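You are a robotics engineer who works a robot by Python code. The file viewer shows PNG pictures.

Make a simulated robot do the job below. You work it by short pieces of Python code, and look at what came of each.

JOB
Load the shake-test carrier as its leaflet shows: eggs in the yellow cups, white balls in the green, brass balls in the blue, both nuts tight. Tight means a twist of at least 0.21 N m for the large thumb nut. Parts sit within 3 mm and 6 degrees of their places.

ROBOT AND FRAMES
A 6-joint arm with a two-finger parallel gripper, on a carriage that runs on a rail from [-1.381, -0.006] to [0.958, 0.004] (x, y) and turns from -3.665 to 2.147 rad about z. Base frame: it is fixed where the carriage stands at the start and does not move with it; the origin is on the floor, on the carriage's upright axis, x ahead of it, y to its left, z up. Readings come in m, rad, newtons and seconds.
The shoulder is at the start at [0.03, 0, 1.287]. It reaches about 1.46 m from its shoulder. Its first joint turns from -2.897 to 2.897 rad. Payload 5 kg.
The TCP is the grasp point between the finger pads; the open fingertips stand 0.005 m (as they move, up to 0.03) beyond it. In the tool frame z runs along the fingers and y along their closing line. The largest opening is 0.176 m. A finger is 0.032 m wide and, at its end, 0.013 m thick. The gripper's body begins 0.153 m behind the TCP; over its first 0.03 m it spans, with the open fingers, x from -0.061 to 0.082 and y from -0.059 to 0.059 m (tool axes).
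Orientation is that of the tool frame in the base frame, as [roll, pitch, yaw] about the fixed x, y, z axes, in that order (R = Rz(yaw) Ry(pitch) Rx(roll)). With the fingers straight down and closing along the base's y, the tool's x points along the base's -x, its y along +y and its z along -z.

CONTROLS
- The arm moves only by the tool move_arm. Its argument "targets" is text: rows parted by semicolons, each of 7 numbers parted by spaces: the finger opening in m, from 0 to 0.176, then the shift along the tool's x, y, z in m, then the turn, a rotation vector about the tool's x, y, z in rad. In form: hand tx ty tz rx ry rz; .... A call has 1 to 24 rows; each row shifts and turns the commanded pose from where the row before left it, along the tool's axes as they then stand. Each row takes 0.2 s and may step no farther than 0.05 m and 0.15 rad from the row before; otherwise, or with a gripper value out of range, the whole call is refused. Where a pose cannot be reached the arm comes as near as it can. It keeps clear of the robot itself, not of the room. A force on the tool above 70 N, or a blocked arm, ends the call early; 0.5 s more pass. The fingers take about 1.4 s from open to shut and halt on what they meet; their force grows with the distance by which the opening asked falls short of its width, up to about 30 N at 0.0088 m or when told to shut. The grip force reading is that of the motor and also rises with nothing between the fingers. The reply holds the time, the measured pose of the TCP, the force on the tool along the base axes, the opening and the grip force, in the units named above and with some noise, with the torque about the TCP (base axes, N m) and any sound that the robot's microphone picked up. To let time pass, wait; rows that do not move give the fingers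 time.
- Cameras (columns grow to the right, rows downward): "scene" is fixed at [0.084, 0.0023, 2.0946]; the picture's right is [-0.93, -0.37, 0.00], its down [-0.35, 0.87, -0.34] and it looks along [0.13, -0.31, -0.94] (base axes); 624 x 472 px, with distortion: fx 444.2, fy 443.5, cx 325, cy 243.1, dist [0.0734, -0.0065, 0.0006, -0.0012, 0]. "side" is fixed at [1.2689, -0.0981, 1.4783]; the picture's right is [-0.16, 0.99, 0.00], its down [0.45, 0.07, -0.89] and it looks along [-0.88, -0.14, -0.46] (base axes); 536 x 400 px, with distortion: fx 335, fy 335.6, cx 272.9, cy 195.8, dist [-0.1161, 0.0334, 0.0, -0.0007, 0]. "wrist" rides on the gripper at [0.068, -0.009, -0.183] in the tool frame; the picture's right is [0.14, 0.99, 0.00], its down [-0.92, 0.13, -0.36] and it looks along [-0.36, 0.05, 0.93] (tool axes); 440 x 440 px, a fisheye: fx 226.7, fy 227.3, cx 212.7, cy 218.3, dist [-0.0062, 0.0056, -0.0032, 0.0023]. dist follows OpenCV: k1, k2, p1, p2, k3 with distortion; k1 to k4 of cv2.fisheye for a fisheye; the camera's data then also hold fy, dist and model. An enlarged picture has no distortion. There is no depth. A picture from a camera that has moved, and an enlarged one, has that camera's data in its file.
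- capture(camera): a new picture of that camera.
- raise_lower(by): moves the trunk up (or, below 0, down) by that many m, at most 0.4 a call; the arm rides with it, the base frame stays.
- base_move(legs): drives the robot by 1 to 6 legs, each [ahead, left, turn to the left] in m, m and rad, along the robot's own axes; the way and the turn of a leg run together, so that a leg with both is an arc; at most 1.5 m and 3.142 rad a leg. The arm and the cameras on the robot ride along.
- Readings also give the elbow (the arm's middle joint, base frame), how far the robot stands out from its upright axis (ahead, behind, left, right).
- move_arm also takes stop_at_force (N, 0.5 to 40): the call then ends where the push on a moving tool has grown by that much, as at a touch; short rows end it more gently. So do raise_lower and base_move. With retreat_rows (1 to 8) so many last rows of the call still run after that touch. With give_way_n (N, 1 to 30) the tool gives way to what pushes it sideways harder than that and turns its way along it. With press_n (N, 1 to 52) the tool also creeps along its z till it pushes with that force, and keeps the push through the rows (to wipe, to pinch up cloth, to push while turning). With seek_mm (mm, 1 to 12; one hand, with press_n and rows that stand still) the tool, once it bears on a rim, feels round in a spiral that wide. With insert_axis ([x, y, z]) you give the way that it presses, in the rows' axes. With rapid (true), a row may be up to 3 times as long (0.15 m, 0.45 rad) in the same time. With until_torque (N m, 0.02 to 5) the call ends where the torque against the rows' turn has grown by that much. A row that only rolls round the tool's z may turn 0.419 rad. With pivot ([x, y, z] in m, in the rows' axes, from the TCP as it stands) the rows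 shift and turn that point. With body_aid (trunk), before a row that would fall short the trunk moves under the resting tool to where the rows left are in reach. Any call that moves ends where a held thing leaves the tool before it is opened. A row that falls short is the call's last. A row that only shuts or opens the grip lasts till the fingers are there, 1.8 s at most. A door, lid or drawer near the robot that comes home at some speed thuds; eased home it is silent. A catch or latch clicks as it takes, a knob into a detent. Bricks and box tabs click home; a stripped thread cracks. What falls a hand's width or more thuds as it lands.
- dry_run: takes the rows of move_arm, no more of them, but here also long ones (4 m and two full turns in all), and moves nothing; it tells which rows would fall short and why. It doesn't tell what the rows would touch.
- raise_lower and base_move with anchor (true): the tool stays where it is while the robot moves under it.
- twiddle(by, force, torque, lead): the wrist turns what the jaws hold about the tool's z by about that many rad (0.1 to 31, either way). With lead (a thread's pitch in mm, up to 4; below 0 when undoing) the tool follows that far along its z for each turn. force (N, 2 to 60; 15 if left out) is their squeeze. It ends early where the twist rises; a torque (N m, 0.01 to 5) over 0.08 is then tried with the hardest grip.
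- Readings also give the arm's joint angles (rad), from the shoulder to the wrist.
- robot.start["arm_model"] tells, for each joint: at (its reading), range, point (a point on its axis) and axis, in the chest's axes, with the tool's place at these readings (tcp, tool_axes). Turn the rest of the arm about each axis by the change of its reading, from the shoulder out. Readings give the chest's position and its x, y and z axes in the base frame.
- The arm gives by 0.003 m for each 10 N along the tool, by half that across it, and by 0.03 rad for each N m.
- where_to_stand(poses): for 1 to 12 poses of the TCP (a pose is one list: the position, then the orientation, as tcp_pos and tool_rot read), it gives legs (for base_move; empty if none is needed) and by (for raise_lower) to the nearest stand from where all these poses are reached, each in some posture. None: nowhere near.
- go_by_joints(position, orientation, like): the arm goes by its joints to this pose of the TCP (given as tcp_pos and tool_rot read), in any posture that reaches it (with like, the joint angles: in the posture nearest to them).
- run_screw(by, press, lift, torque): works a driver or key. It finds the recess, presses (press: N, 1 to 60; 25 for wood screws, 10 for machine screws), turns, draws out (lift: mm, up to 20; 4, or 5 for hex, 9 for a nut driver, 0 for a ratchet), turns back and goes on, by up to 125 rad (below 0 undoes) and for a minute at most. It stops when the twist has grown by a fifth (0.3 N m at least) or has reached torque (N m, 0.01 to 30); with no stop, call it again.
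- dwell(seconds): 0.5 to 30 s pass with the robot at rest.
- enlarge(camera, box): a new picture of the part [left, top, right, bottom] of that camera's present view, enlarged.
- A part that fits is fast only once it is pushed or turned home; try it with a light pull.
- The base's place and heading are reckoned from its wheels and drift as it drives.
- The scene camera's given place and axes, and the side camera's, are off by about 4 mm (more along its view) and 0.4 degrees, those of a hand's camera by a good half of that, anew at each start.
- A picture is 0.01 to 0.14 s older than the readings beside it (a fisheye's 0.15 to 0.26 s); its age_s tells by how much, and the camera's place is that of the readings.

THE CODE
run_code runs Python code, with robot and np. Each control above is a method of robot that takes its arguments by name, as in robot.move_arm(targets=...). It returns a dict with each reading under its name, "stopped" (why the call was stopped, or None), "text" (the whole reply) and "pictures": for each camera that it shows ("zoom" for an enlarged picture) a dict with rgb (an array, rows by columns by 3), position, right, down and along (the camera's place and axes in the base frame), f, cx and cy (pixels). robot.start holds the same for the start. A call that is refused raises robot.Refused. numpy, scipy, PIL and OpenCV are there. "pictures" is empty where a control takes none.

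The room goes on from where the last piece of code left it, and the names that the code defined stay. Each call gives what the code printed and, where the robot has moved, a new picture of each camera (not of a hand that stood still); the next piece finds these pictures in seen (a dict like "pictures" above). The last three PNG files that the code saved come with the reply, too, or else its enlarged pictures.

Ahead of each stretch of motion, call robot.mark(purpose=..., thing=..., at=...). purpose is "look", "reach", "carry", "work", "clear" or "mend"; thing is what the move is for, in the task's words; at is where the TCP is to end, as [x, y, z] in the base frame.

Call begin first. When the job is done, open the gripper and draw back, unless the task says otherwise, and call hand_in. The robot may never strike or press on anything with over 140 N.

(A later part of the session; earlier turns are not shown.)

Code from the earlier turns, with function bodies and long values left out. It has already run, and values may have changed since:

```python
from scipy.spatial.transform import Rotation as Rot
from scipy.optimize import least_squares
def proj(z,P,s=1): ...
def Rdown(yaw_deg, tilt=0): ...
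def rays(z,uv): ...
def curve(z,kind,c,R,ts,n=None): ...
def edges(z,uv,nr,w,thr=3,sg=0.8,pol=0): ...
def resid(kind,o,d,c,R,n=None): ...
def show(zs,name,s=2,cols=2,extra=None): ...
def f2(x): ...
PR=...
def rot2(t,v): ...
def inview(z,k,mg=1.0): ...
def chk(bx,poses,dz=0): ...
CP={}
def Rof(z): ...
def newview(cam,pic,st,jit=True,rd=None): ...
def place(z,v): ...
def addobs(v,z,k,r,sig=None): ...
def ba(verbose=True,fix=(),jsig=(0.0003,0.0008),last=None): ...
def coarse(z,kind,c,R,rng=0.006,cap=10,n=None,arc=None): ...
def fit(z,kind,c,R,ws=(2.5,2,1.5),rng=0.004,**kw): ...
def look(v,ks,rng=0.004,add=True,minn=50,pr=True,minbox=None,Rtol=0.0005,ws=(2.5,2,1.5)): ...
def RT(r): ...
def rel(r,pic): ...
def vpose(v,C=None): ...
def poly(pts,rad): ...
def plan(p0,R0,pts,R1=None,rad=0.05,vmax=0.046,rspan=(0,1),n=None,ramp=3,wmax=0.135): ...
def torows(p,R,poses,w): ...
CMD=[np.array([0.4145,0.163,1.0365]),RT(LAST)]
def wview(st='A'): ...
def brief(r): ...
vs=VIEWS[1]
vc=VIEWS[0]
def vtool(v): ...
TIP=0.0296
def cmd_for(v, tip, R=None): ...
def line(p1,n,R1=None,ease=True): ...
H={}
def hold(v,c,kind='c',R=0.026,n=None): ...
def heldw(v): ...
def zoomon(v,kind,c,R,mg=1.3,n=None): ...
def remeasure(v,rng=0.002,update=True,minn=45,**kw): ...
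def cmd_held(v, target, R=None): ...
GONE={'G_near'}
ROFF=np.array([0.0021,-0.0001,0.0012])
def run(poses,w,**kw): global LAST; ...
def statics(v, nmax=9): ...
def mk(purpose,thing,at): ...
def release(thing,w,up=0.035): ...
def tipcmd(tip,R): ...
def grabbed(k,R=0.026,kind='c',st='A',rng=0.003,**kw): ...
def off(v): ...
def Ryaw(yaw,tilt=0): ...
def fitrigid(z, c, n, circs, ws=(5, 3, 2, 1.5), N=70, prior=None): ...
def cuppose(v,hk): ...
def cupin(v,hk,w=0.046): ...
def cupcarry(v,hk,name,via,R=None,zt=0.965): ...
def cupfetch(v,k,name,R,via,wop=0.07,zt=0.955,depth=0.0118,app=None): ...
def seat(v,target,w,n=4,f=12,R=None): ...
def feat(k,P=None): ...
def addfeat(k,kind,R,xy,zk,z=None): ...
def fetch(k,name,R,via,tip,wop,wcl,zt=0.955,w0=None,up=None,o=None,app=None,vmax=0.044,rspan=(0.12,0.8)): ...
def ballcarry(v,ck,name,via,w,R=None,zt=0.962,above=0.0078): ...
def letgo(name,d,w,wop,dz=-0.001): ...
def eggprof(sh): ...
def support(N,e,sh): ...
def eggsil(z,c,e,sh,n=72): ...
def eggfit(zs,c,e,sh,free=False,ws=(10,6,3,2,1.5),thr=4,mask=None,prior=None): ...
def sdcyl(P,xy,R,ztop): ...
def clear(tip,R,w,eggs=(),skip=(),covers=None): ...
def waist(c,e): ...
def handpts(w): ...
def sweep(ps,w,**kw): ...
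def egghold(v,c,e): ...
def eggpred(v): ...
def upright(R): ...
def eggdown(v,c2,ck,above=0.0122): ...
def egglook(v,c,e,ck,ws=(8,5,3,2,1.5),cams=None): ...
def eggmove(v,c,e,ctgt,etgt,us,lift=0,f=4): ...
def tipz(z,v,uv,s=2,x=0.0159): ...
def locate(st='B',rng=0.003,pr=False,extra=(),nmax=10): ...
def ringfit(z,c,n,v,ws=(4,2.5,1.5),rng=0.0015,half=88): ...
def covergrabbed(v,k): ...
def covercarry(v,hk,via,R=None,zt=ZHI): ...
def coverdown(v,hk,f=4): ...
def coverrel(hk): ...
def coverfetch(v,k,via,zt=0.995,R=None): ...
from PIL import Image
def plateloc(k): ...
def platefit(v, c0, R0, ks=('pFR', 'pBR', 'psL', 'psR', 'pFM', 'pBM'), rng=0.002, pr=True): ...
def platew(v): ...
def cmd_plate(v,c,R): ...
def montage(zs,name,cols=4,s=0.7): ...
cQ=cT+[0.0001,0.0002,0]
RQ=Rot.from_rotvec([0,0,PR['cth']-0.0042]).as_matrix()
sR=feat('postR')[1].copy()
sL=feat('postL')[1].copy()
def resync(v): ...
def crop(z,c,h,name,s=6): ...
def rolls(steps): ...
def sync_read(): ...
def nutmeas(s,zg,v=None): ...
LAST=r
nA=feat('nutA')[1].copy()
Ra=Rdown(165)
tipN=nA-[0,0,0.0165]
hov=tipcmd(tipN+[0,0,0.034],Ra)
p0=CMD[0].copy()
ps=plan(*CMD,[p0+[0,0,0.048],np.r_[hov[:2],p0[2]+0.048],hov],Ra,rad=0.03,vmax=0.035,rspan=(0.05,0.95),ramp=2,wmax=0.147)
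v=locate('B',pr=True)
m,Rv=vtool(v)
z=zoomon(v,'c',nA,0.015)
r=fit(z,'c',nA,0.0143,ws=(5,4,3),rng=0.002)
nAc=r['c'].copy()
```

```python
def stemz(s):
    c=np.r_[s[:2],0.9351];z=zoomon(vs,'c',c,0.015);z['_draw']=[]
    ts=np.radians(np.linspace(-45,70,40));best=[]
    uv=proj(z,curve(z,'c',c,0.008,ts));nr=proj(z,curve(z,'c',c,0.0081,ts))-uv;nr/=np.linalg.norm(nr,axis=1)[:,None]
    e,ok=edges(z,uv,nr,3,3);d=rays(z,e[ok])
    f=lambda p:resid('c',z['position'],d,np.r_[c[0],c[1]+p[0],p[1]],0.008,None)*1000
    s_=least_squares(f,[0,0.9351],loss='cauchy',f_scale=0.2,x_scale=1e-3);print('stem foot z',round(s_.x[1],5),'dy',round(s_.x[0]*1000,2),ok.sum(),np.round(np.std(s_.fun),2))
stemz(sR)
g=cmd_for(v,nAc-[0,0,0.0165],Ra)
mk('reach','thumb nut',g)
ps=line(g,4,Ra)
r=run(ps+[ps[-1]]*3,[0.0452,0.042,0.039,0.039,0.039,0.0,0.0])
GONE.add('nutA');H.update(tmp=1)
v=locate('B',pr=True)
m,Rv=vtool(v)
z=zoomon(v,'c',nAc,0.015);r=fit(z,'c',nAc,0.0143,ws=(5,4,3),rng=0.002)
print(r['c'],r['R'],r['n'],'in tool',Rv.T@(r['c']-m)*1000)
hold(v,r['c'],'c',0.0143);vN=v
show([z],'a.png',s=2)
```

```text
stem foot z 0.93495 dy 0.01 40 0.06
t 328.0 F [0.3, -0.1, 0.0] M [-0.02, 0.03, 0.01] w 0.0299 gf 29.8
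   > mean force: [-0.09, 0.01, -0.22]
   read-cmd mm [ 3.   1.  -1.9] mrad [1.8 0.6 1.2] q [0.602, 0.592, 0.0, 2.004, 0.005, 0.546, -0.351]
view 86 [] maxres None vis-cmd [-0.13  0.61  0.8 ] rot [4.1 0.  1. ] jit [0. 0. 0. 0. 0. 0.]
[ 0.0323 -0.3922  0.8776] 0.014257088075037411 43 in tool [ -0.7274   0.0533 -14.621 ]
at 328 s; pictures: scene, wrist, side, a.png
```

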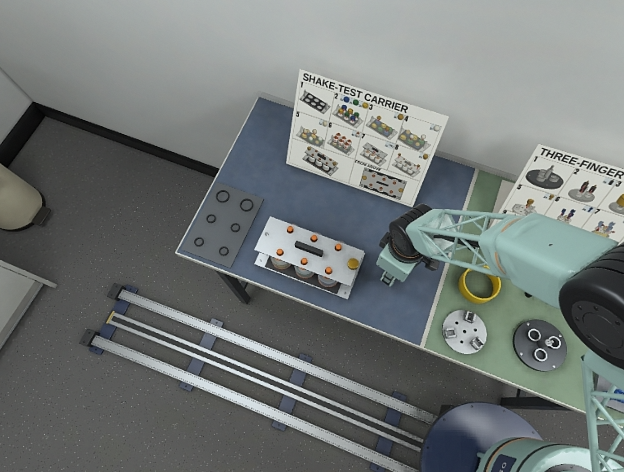

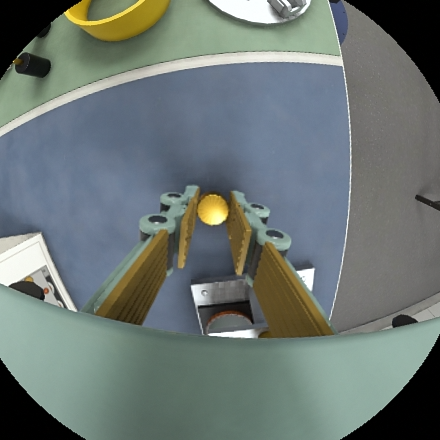

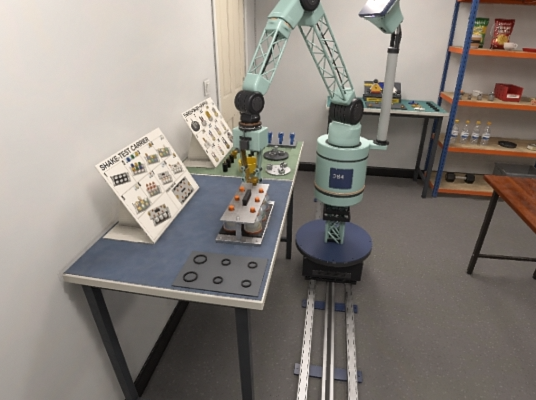

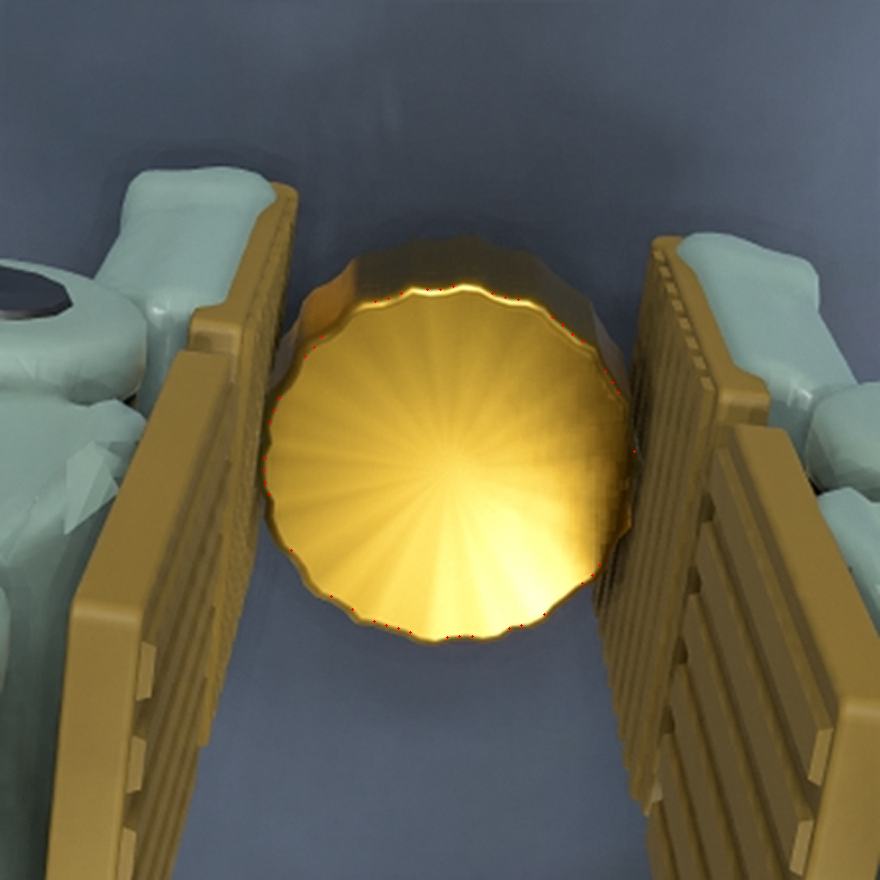

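```python
CP['j%d'%v['id']][2]=-0.0013
z=zoomon(v,'c',nAc,0.015);r=fit(z,'c',nAc,0.0143,ws=(5,4,3),rng=0.002);m,Rv=vtool(v)
print('in tool',Rv.T@(r['c']-m)*1000);hold(v,r['c'],'c',0.0143)
NH=0.0278
R2n=Rdown(295)
tg=cmd_held(v,np.r_[sL[:2],0.947+0.005+NH],R2n)+[0.0005,0.0005,0]
p0=CMD[0].copy()
ps=plan(*CMD,[p0+[0,0,0.13],np.r_[tg[:2],p0[2]+0.13],tg],R2n,rad=0.05,vmax=0.04,rspan=(0.04,0.99),ramp=2,wmax=0.147)
for a,b in ps: print(np.round(a-[0,0,TIP+0.0115],3),round(np.degrees(np.arctan2(b[1,0],b[0,0]))%360))
mk('carry','thumb nut',tg-[0,0,0.011])
d=robot.dry_run(targets=torows(*CMD,ps[:24],0.0))['text'];print(d,len(ps))
if 'every row' in d:
    r=run(ps+[ps[-1]]*2,0.0) if len(ps)<=22 else (run(ps,0.0),run([ps[-1]]*2,0.0))
    v=locate('B',pr=True)
    c,n=heldw(v);print('nut top',c,'offset from stud',(c-sL)[:2]*1000,n,'axis',(vtool(v)[0]-sL)[:2]*1000)
    cc=remeasure(v,update=False,ws=(5,4,3))
    za=zoomon(vs,'c',c-[0,0,0.02],0.015);zb=zoomon(vc,'c',c,0.015)
    Image.fromarray(np.hstack([crop(za,np.r_[sL[:2],0.95],70,'',6),crop(zb,np.r_[sL[:2],0.96],70,'',6)])).save('a.png')
```

```text
in tool [ -0.209   -0.1155 -15.9212]
[ 0.032 -0.393  0.863] 165
[ 0.032 -0.393  0.887] 167
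[ 0.032 -0.393  0.911] 172
[ 0.032 -0.393  0.934] 177
[ 0.037 -0.392  0.958] 183
[ 0.053 -0.39   0.975] 190
[ 0.076 -0.388  0.98 ] 197
[ 0.1   -0.385  0.981] 204
[ 0.123 -0.383  0.981] 212
[ 0.147 -0.38   0.981] 220
[ 0.171 -0.378  0.981] 229
[ 0.195 -0.375  0.981] 237
[ 0.219 -0.372  0.981] 245
[ 0.242 -0.37   0.981] 253
[ 0.266 -0.367  0.981] 261
[ 0.29  -0.365  0.981] 268
[ 0.314 -0.362  0.981] 275
[ 0.338 -0.36   0.981] 281
[ 0.361 -0.357  0.98 ] 287
[ 0.385 -0.355  0.975] 291
[ 0.398 -0.353  0.962] 294
[ 0.399 -0.353  0.953] 295
every row is in reach 22
t 332.9 F [-1.2, 0.1, 0.1] M [-0.04, 0.05, 0.01] w 0.0299 gf 29.4
   > mean force: [0.12, 0.31, -1.42]
   read-cmd mm [0.8 0.6 0.2] mrad [-3.  -3.1 -4.5] q [0.356, 0.897, 0.0, 1.051, -0.002, 1.19, -2.361]
wrist QBL [-1.62 -1.51] R 9.89 66 0.16 
wrist QBM [-1.94 -1.68] R 9.88 63 0.08 
wrist QBR [-2.07 -1.85] R 9.85 67 0.13 
view 87 ['QBL', 'QBM', 'QBR'] maxres 0.8 vis-cmd [-0.12 -0.42  0.53] rot [-4.4 -1.4 -4. ] jit [ 1.2  1.4 -0.7  0.2 -0.2 -0.9]
nut top [ 0.3988 -0.3533  0.9808] offset from stud [0.6917 0.5995] [-0.0046  0.0018  1.    ] axis [0.6973 0.2917]
held shift mm [-0.06  0.57  0.  ] R 14.21 37 0.52 axis [-0.0046  0.0018  1.    ]
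at 333 s; pictures: scene, wrist, side, a.png
```

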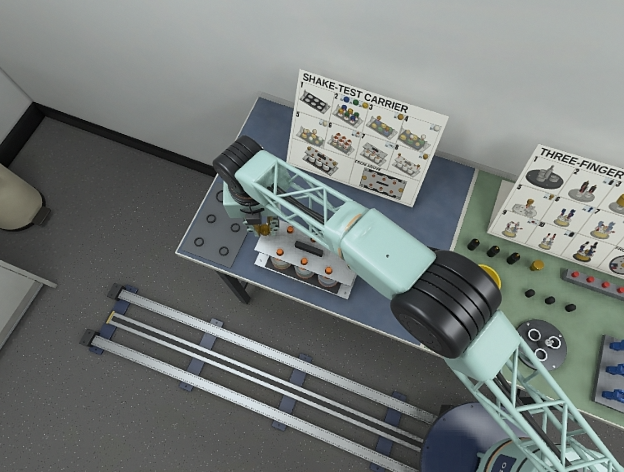

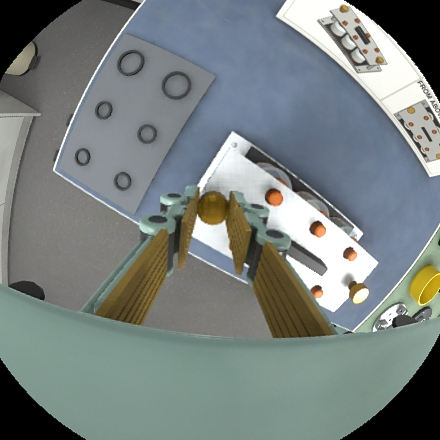

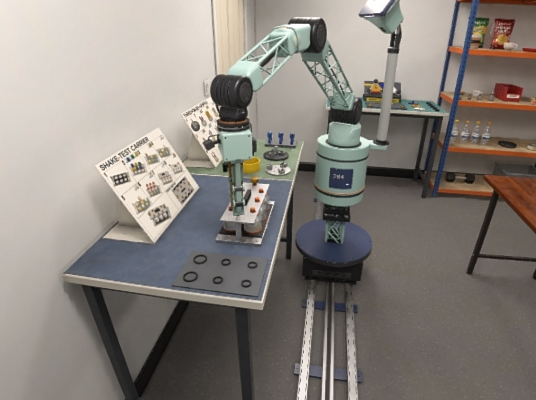

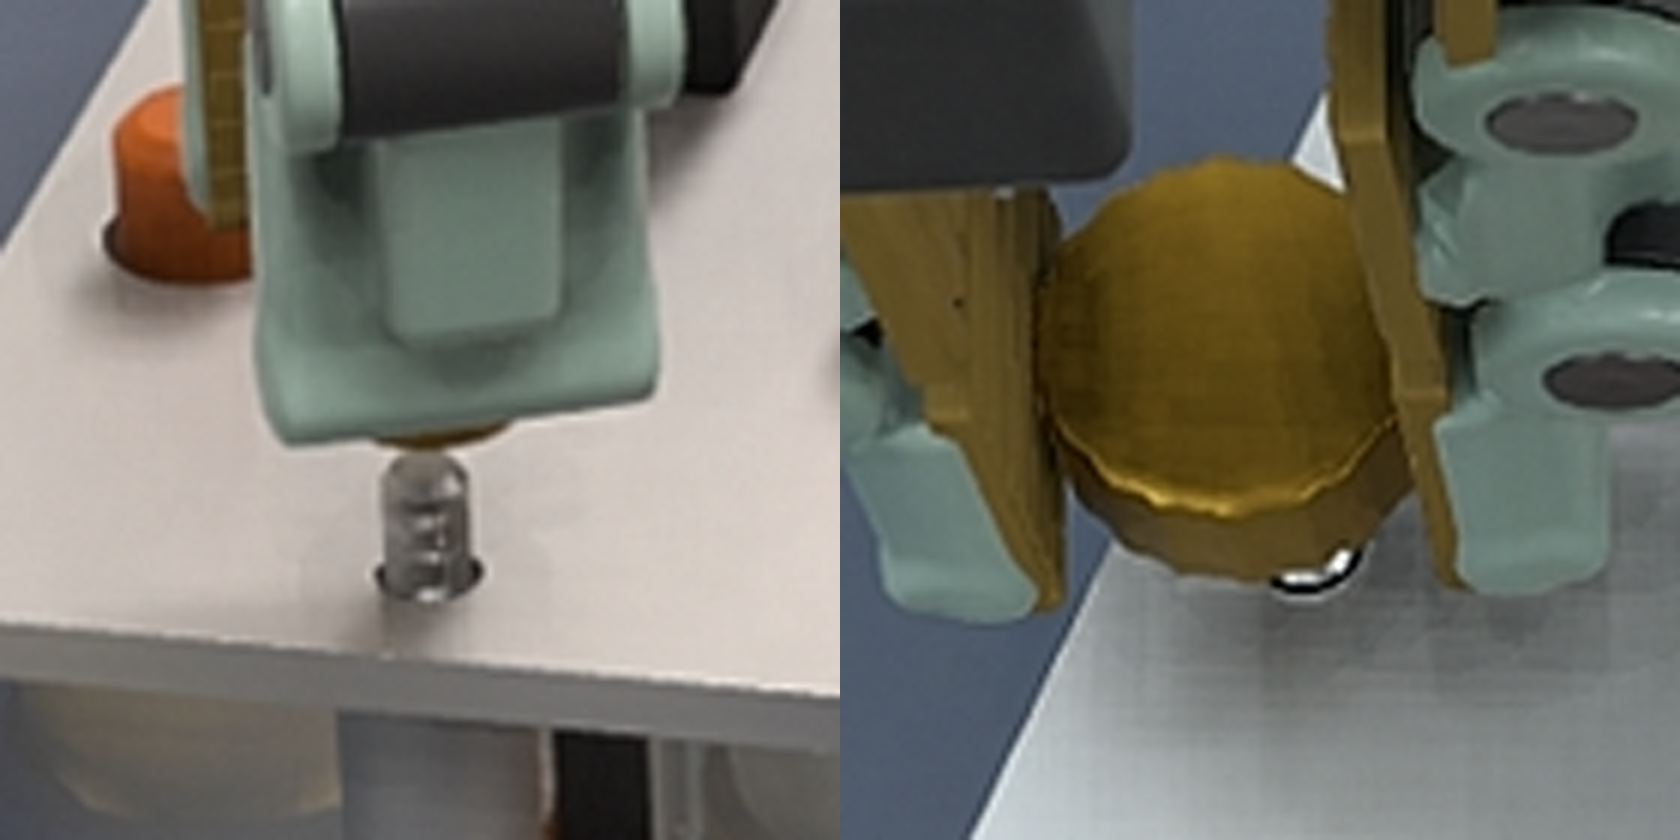

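```python
oa=platefit(vc,cQ,RQ,ks=['pFL','pFM','pFR'],rng=0.001)
ob=platefit(vs,cQ,RQ,ks=['psL','pFL','pFM','pFR','pBL'],rng=0.001)
zb=zoomon(vc,'c',c,0.015);r=fit(zb,'c',c,0.0145,ws=(3,2.5,2),rng=0.002);print('scene nut',(r['c']-sL)[:2]*1000,r['R'],r['n'])
r=fit(zb,'c',c,0.0145,ws=(3,2.5,2),rng=0.002,freeR=False);print('scene nut',(r['c']-sL)[:2]*1000,r['R'],r['n'])
za=zoomon(vs,'c',np.r_[sL[:2],0.94],0.015)
# stud flanks in the side view
for zz in (0.939,0.942,0.944):
    d=np.r_[sL[:2],zz]-za['position'];t=np.cross(d,[0,0,1.]);t/=np.linalg.norm(t)
    P=np.array([np.r_[sL[:2],zz]+s*0.004*t for s in (-1,1)]);uv=proj(za,P);nr=proj(za,np.array([np.r_[sL[:2],zz]+s*0.005*t for s in (-1,1)]))-uv;px=np.linalg.norm(nr,axis=1);nr/=px[:,None]
    e,ok=edges(za,uv,nr,3,3);print(zz,t.round(2),(((e-uv)*nr).sum(1)/px*[-1,1]).round(2),ok)
show([zb],'a.png',s=2)
```

```text
scene pFL [ 0.06 -0.17  0.  ] R 9.84 67 0.18
scene pFM [-0.05 -0.33  0.  ] R 9.93 78 0.31
scene pFR [ 0.03 -0.17  0.  ] R 9.8 67 0.22
side psL [-0.    0.09  0.  ] R 4.84 66 0.24
side pFL [-0.19 -0.1   0.  ] R 9.71 65 0.13
side pFM [-0.11 -0.12  0.  ] R 9.64 65 0.15
side pFR [-0.32 -0.13  0.  ] R 9.67 65 0.18
side pBL [ 0.3  -0.17  0.  ] R 9.35 59 0.29
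scene nut [0.0754 0.8108] 0.014468955672193307 54
scene nut [0.0435 0.7977] 0.0145 54
0.939 [-0.28  0.96  0.  ] [-0.05 -0.43] [ True  True]
0.942 [-0.28  0.96  0.  ] [-0.04 -0.41] [ True  True]
0.944 [-0.28  0.96  0.  ] [ 0.02 -0.18] [ True  True]
at 333 s; pictures: a.png
```

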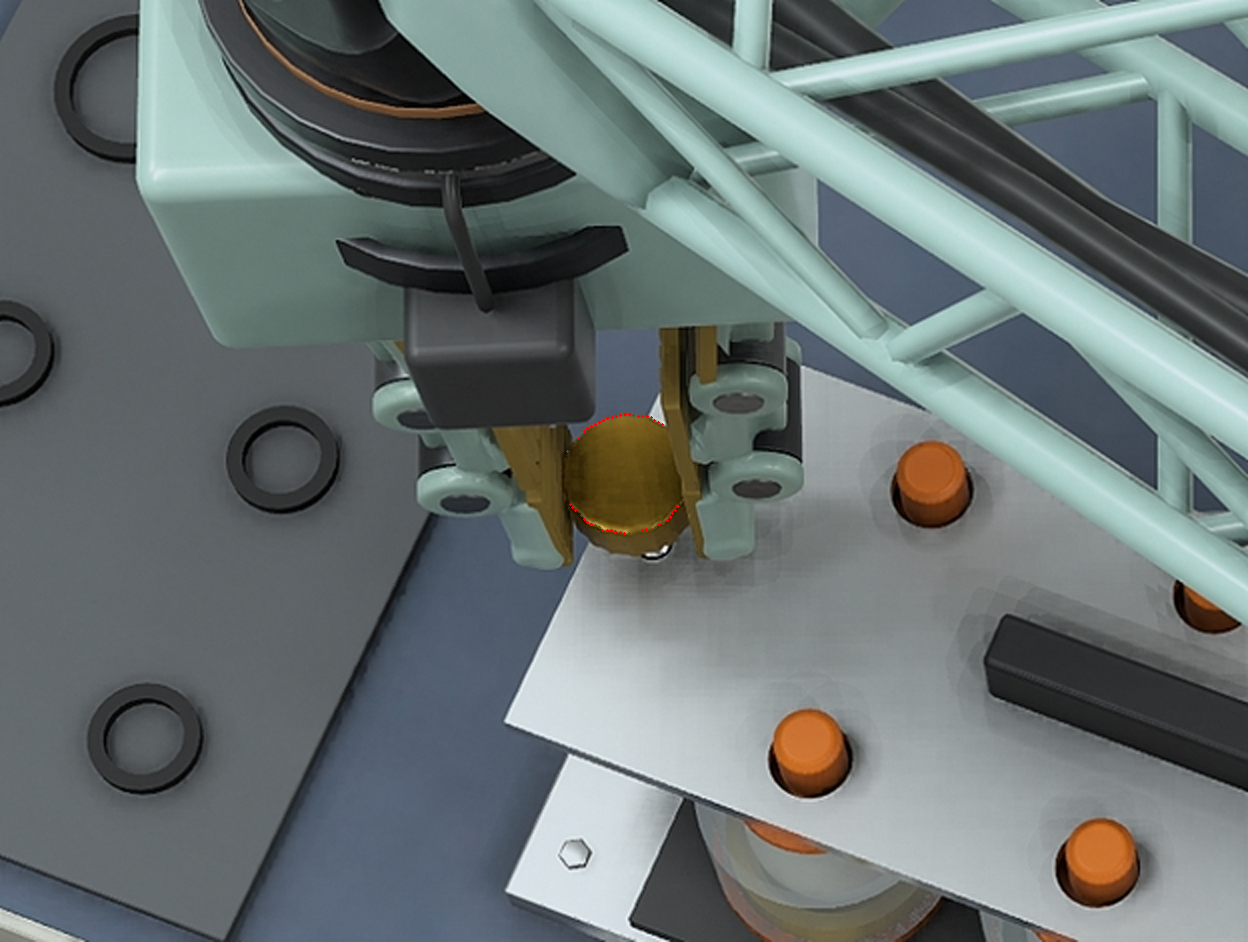

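```python
Rg=Rot.from_rotvec([0.003,0,0]).as_matrix()@CMD[1]
base=CMD[0]+[-0.0003,-0.001,0]
mk('carry','thumb nut',base-[0,0,0.012])
dz=np.cumsum([1.5,2,1.5,1,1,1.2,1.2,1.2,1,1,1])/1000
r=run([(base-[0,0,d],Rg) for d in dz],0.0,stop_at_force=3.5)
print(CMD[0]-base)
v=locate('B')
c,n=heldw(v);print('nut top',c,'offset from stud',(c-sL)[:2]*1000,n,'axis',(vtool(v)[0]-sL)[:2]*1000)
zb=zoomon(vc,'c',c,0.015);r=fit(zb,'c',c,0.0145,ws=(3,2.5,2),rng=0.002);print('scene nut',(r['c']-sL)[:2]*1000,r['R'],r['n'])
za=zoomon(vs,'c',c-[0,0,0.02],0.015)
Image.fromarray(np.hstack([crop(za,np.r_[sL[:2],0.95],70,'',6),crop(zb,np.r_[sL[:2],0.96],70,'',6)])).save('a.png')
```

```text
t 335.6 F [-0.2, -1.2, -2.1] M [-0.03, 0.03, -0.01] w 0.0297 gf 29.7
   > stopped in row 11: the force on the tool changed by as much as was asked; the commanded pose now lies on the row's line, as far along as the tool got
   read-cmd mm [ 1.7 -0.4  0. ] mrad [2.2 3.1 3.5] q [0.36, 0.909, 0.0, 1.052, 0.003, 1.185, -2.375]
[ 0.      0.     -0.0133]
view 88 ['QBL', 'QBM', 'QBR'] maxres 0.2 vis-cmd [-0.41 -0.6   0.95] rot [1. 4. 3.] jit [ 0.7  0.5  0.2  0.1  0.  -0.1]
nut top [ 0.3983 -0.3545  0.968 ] offset from stud [ 0.1889 -0.6315] [ 0.0009 -0.0067  1.    ] axis [ 0.1093 -0.8051]
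scene nut [-0.0138 -0.3147] 0.01440111560385215 57
at 336 s; pictures: scene, wrist, side, a.png
```

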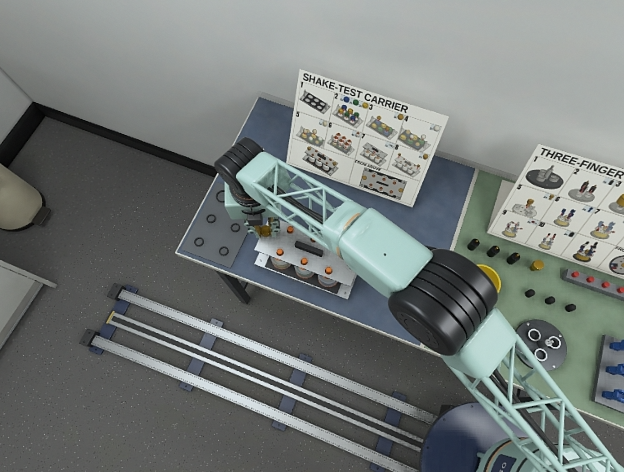

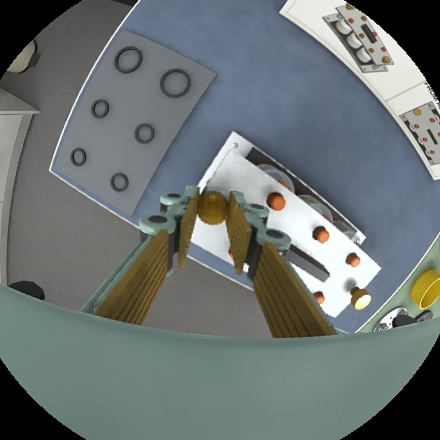

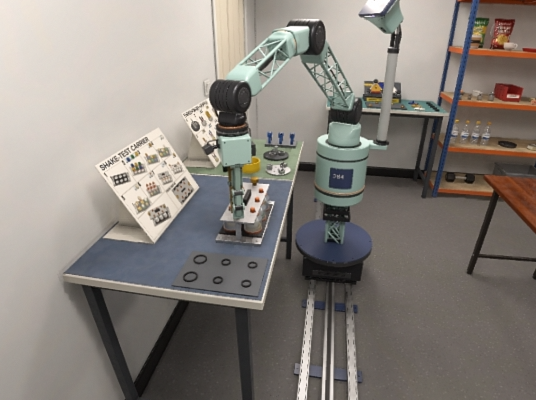

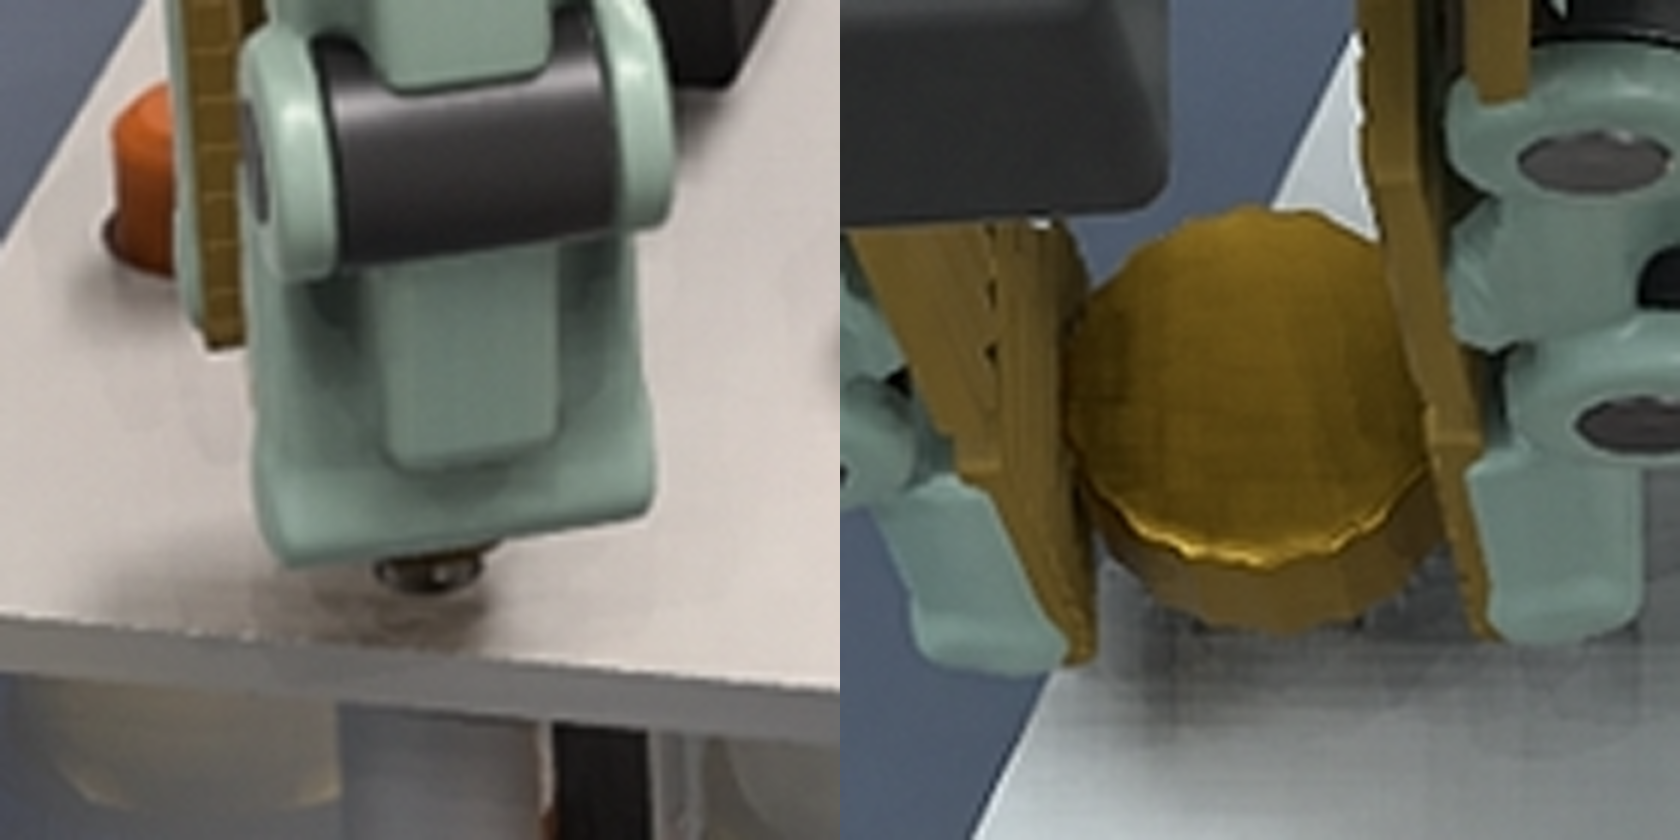

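```python
resync(v);z0n=c[2]
mk('work','thumb nut',CMD[0]-[0,0,0.0055])
r=run(rolls([0.15,0.25]+[0.36]*12+[0.25,0.13,0,0]),0.0,press_n=4,until_torque=0.15)
v=locate('B')
c,n=heldw(v);print('nut top',c,'offset from stud',(c-sL)[:2]*1000,n,'axis',(vtool(v)[0]-sL)[:2]*1000,'sank',(z0n-c[2])*1000)
p=nutmeas(sL,0.967)
```

```text
t 341.1 F [0.6, -1.2, 2.6] M [-0.04, 0.01, 0.0] w 0.0297 gf 29.9
   > mean force: [0.76, -0.2, 3.12]
   read-cmd mm [ 0.9  0.1 -0.1] mrad [-0.5  1.1 -3.7] q [0.358, 0.908, 0.0, 1.058, 0.002, 1.176, 2.735]
view 89 ['QBM'] maxres 0.1 vis-cmd [ 0.22 -0.49 -1.18] rot [-1.9  0.5 -5.3] jit [ 0.5 -0.7 -0.3 -0.1 -0.1  0.1]
nut top [ 0.3986 -0.3545  0.9668] offset from stud [ 0.5297 -0.5991] [ 0.0017 -0.005   1.    ] axis [ 0.7359 -0.6881] sank 1.1843973866036972
side: top [ 0.398  -0.3535  0.967 ] lateral [-0.09  0.32] 67 14.28
at 341 s; pictures: scene, wrist, side, a.png
```

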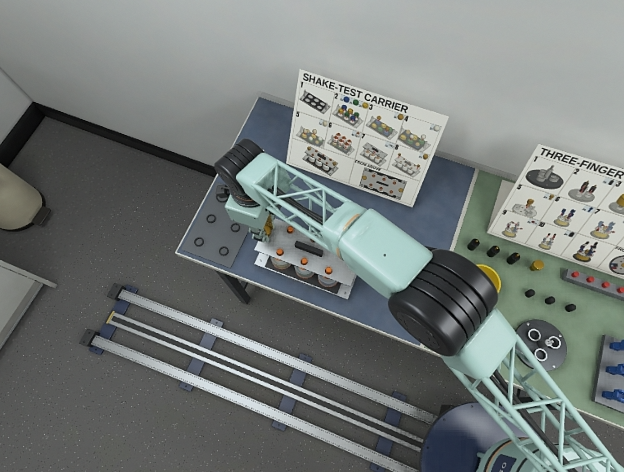

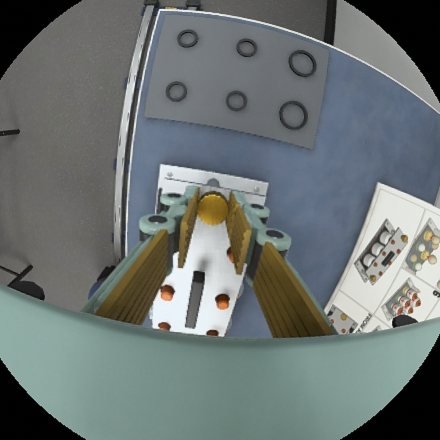

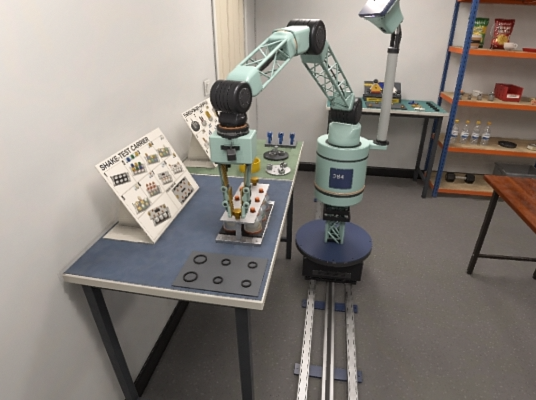

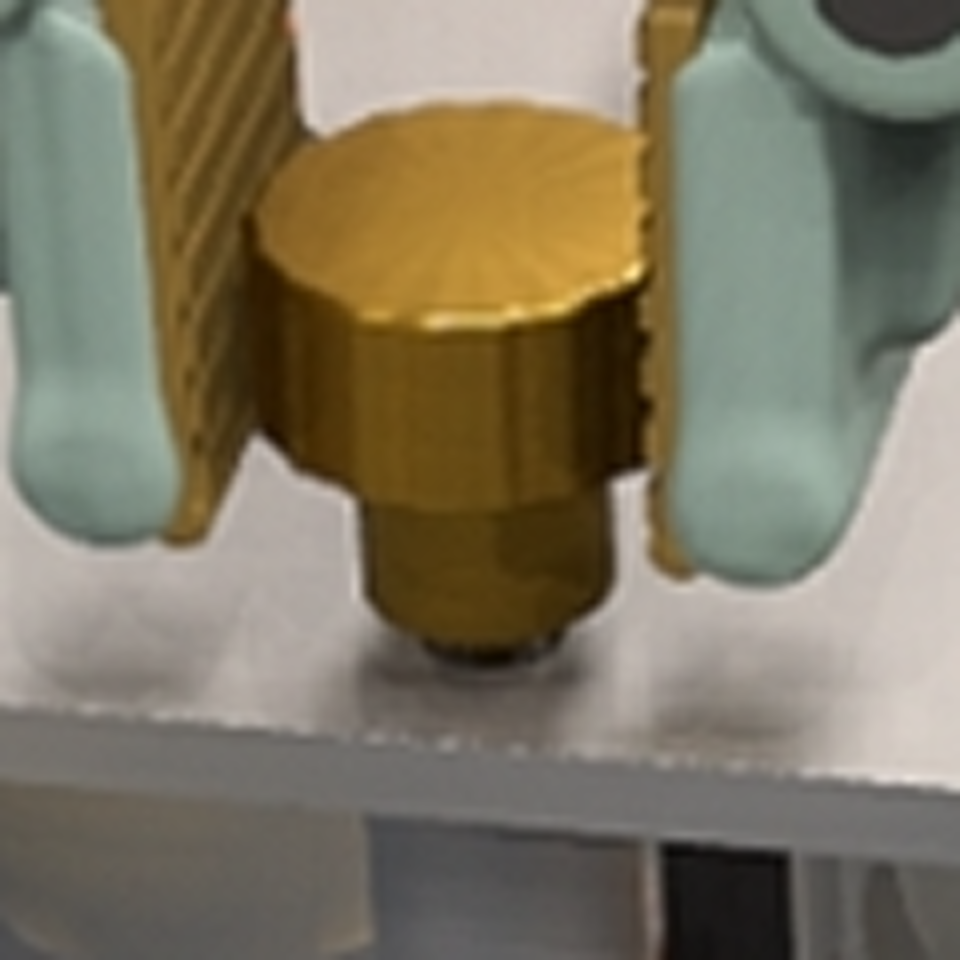

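```python
mk('work','thumb nut',CMD[0]-[0,0,0.0053])
r=robot.twiddle(by=31,torque=0.3,lead=1.25);LAST=r
print(r['text'])
sync_read();H.clear();v=locate('B')
print('axis',(vtool(v)[0]-sL)*1000)
p=nutmeas(sL,0.963)
```

```text
time_s: 406.6
tcp_pos: [0.3983, -0.3531, 0.9745]
tool_rot: [3.14, 0.001, 0.208]
force: [-0.1, -0.1, 0.3]
mean force: [-0.14, 0.02, 0.19]
moment: [0.0, 0.0, 0.02]
gripper_width: 0.0442
gripper_force: 0.0
joint angles: [0.358, 0.909, 0.0, 1.065, -0.002, 1.168, 2.573]
elbow: [-0.0228, -0.1929, 1.4522]
trunk travel left (down, up): [-0.054, 0.296]
robot x, y, heading: [-0.5609, -0.0004, -0.008]
stands out: [1.748, 1.054, 0.296, 0.413]
chest position: [-0.5581, -0.0027, 1.0868]
chest axes: [[1.0, -0.0043, 0.0], [0.0043, 1.0, 0.0], [0.0, 0.0, 1.0]]
fingers rolled: 18.675
strokes: 7
view 90 ['QBL', 'QBM'] maxres 0.3 vis-cmd [-0.37 -0.41  0.03] rot [-1.  -2.4 -1.1] jit [ 0.  -0.4 -0.2 -0.1 -0.   0.2]
axis [ 0.038  -0.603  17.4301]
side: top [ 0.3981 -0.3541  0.9632] lateral [ 0.07 -0.25] 73 14.65
at 407 s; pictures: scene, wrist, side, a.png
```

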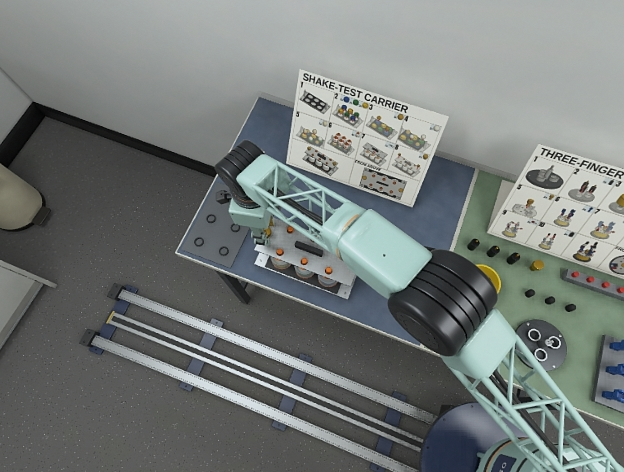

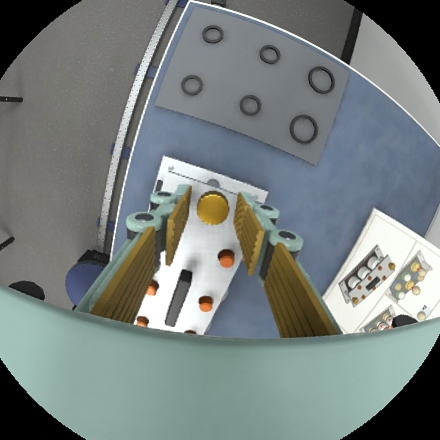

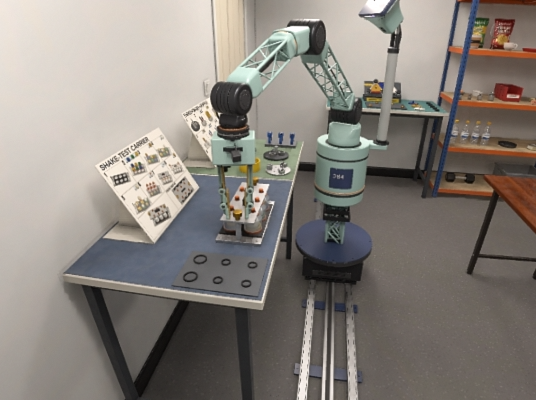

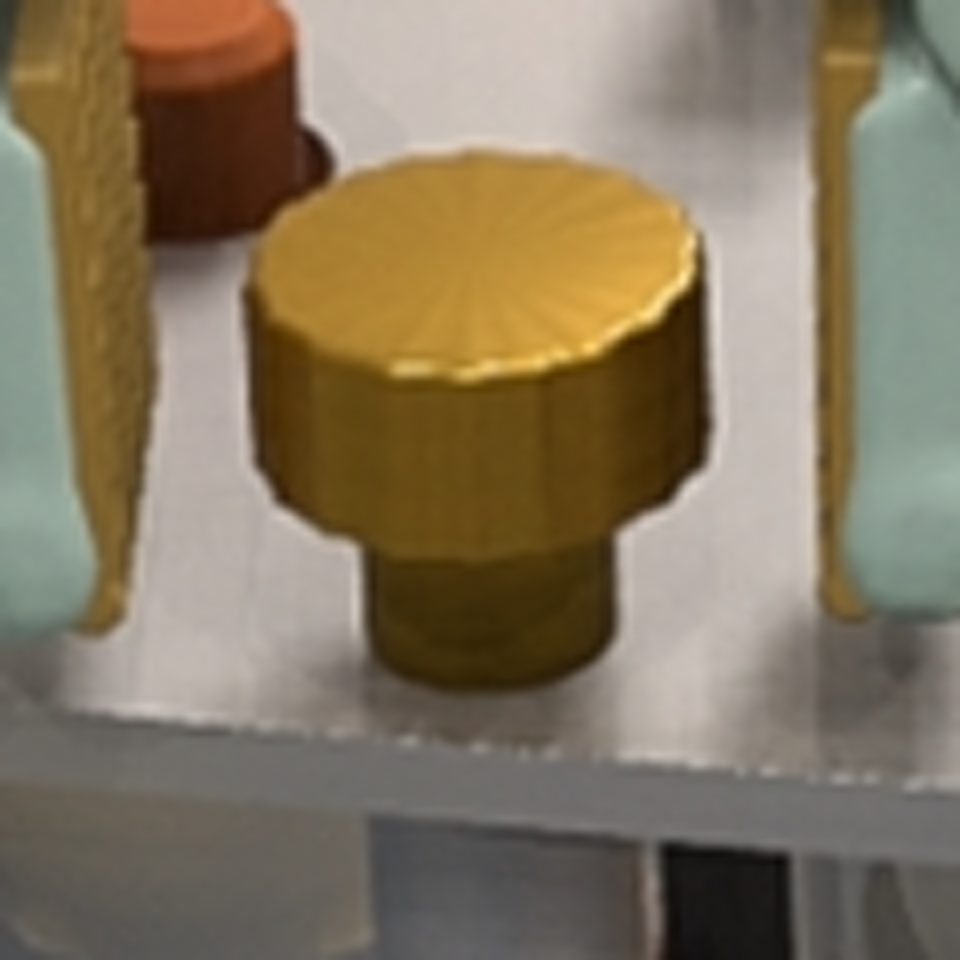

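```python
mk('work','thumb nut',CMD[0]-[0,0,0.0004])
r=robot.twiddle(by=12,torque=0.3,lead=1.25);LAST=r
print(r['text'])
sync_read();v=locate('B')
print('axis',(vtool(v)[0]-sL)*1000)
p=nutmeas(sL,0.963)
```

```text
time_s: 427.1
tcp_pos: [0.3979, -0.3536, 0.9732]
tool_rot: [3.139, -0.002, 2.563]
force: [0.5, 0.5, 0.2]
mean force: [0.12, -0.23, 0.01]
moment: [0.02, -0.01, 0.03]
gripper_width: 0.0442
gripper_force: 0.1
joint angles: [0.36, 0.909, 0.0, 1.066, 0.003, 1.164, 0.215]
elbow: [-0.0247, -0.1966, 1.4509]
trunk travel left (down, up): [-0.054, 0.296]
robot x, y, heading: [-0.5609, -0.0004, -0.008]
stands out: [1.748, 1.054, 0.296, 0.419]
chest position: [-0.5581, -0.0027, 1.0868]
chest axes: [[1.0, -0.0043, 0.0], [0.0043, 1.0, 0.0], [0.0, 0.0, 1.0]]
fingers rolled: 1.518
strokes: 3
stopped: the twist at the wrist rose to the torque asked for
view 91 ['QFL', 'QBL', 'QFM', 'QBM', 'QFR', 'QBR'] maxres 0.6 vis-cmd [0.34 0.3  0.18] rot [ 1.2 -2.5 -1.1] jit [-0.2 -0.2  1.2 -0.   0.1 -1. ]
axis [ 0.3608 -0.2455 16.2845]
side: top [ 0.3977 -0.3524  0.963 ] lateral [-0.42  1.46] 51 15.4
at 427 s; pictures: scene, wrist, side, a.png
```

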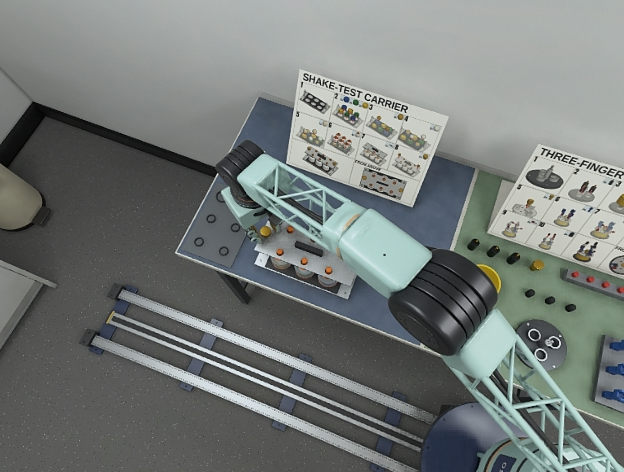

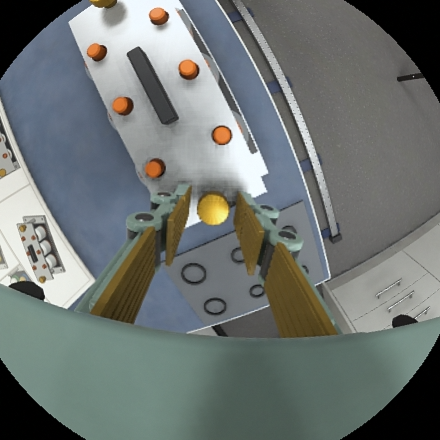

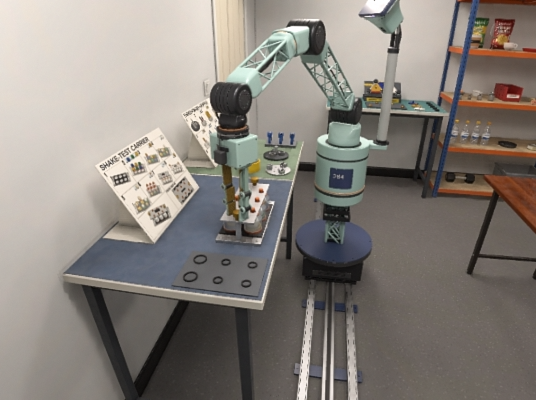

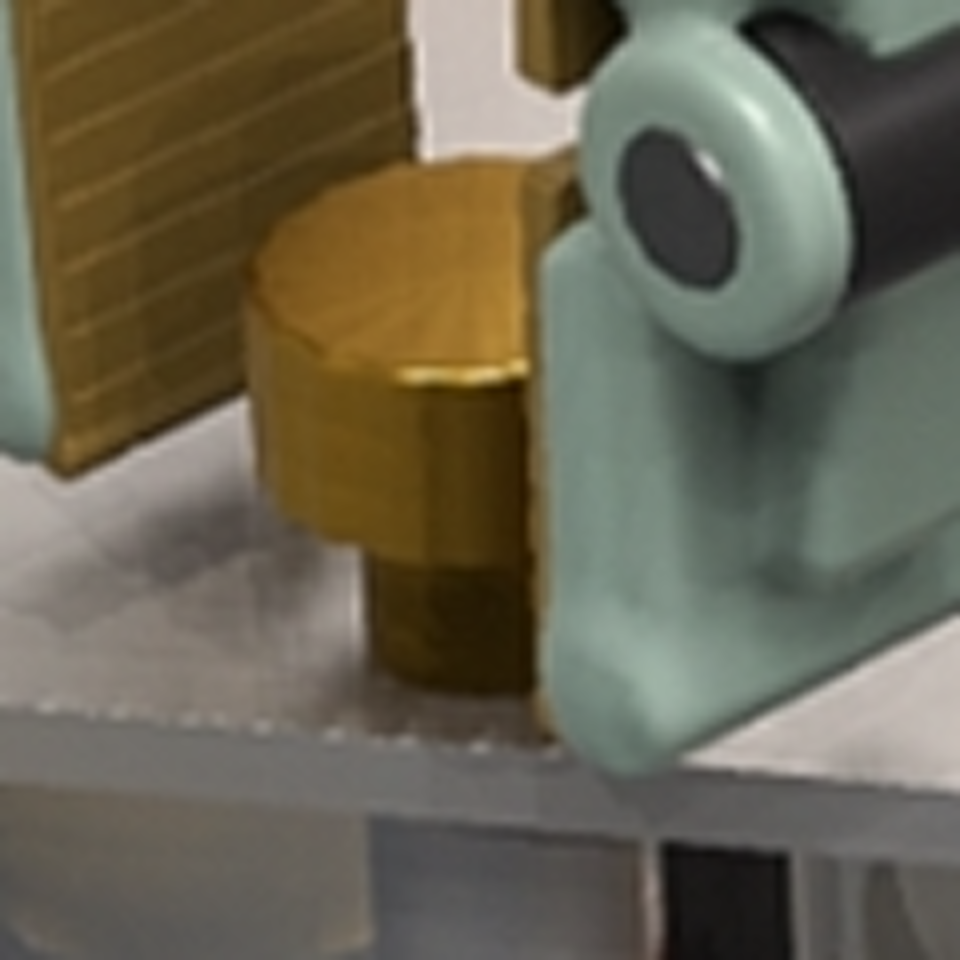

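```python
m,Rv=vtool(v);CMD[0]=m-CMD[1][:,2]*TIP
p0=CMD[0].copy();pe=p0+[-0.02,0.16,0.15]
mk('clear','thumb nut',pe)
ps=plan(*CMD,[p0+[0,0,0.09],pe],None,rad=0.05,vmax=0.035,ramp=3)
print(np.round([a-[0,0,TIP] for a,b in ps],3))
r=run(ps+[ps[-1]]*2,[0.045]*3+[0.06]*(len(ps)-1))
stemz(sL);stemz(sR)
p=nutmeas(sL,0.963);p=nutmeas(sR,0.963)
ob=platefit(vs,cQ,RQ,ks=['pFL','pFM','pFR','pBL','pBM','pBR'],rng=0.001)
cc=np.array([PR['cx'],PR['cy'],0.905])
za=zoomon(vs,'c',cc,0.1,mg=1.25);zb=zoomon(vc,'c',cc,0.14,mg=1.25)
v=wview('B');zc=zoomon(v,'c',cc,0.14,mg=1.1)
show([za],'a.png',s=2.5);show([zb],'b.png',s=2);show([zc],'c.png',s=2.5)
```

```text
[[ 0.398 -0.354  0.956]
 [ 0.398 -0.354  0.978]
 [ 0.398 -0.351  1.01 ]
 [ 0.396 -0.334  1.037]
 [ 0.392 -0.306  1.053]
 [ 0.389 -0.276  1.065]
 [ 0.385 -0.246  1.076]
 [ 0.382 -0.22   1.086]
 [ 0.38  -0.203  1.092]
 [ 0.378 -0.194  1.095]]
t 429.7 F [0.4, 1.5, 0.1] M [-0.06, 0.02, -0.02] w 0.0606 gf 0.0
   > mean force: [-0.22, 0.79, 0.23]
   read-cmd mm [ 1.1  0.4 -0.2] mrad [-3.8 -5.9 -1. ] q [0.204, 0.717, 0.0, 1.143, 0.002, 1.276, 0.372]
stem foot z 0.93484 dy -0.2 40 0.08
stem foot z 0.93493 dy -0.0 40 0.2
side: top [ 0.3982 -0.3542  0.9628] lateral [ 0.09 -0.31] 75 14.72
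side: top [ 0.1421 -0.3555  0.9628] lateral [ 0.06 -0.25] 80 14.44
side pFL [-0.23 -0.14  0.  ] R 9.7 65 0.14
side pFM [-0.12 -0.15  0.  ] R 9.65 65 0.17
side pFR [-0.38 -0.17  0.  ] R 9.68 65 0.19
side pBL [-0.21 -0.06  0.  ] R 9.66 65 0.25
side pBM [-0.19 -0.02  0.  ] R 9.67 64 0.11
side pBR [-0.64 -0.04  0.  ] R 9.7 66 0.18
at 430 s; pictures: scene, wrist, side, a.png, b.png, c.png
```

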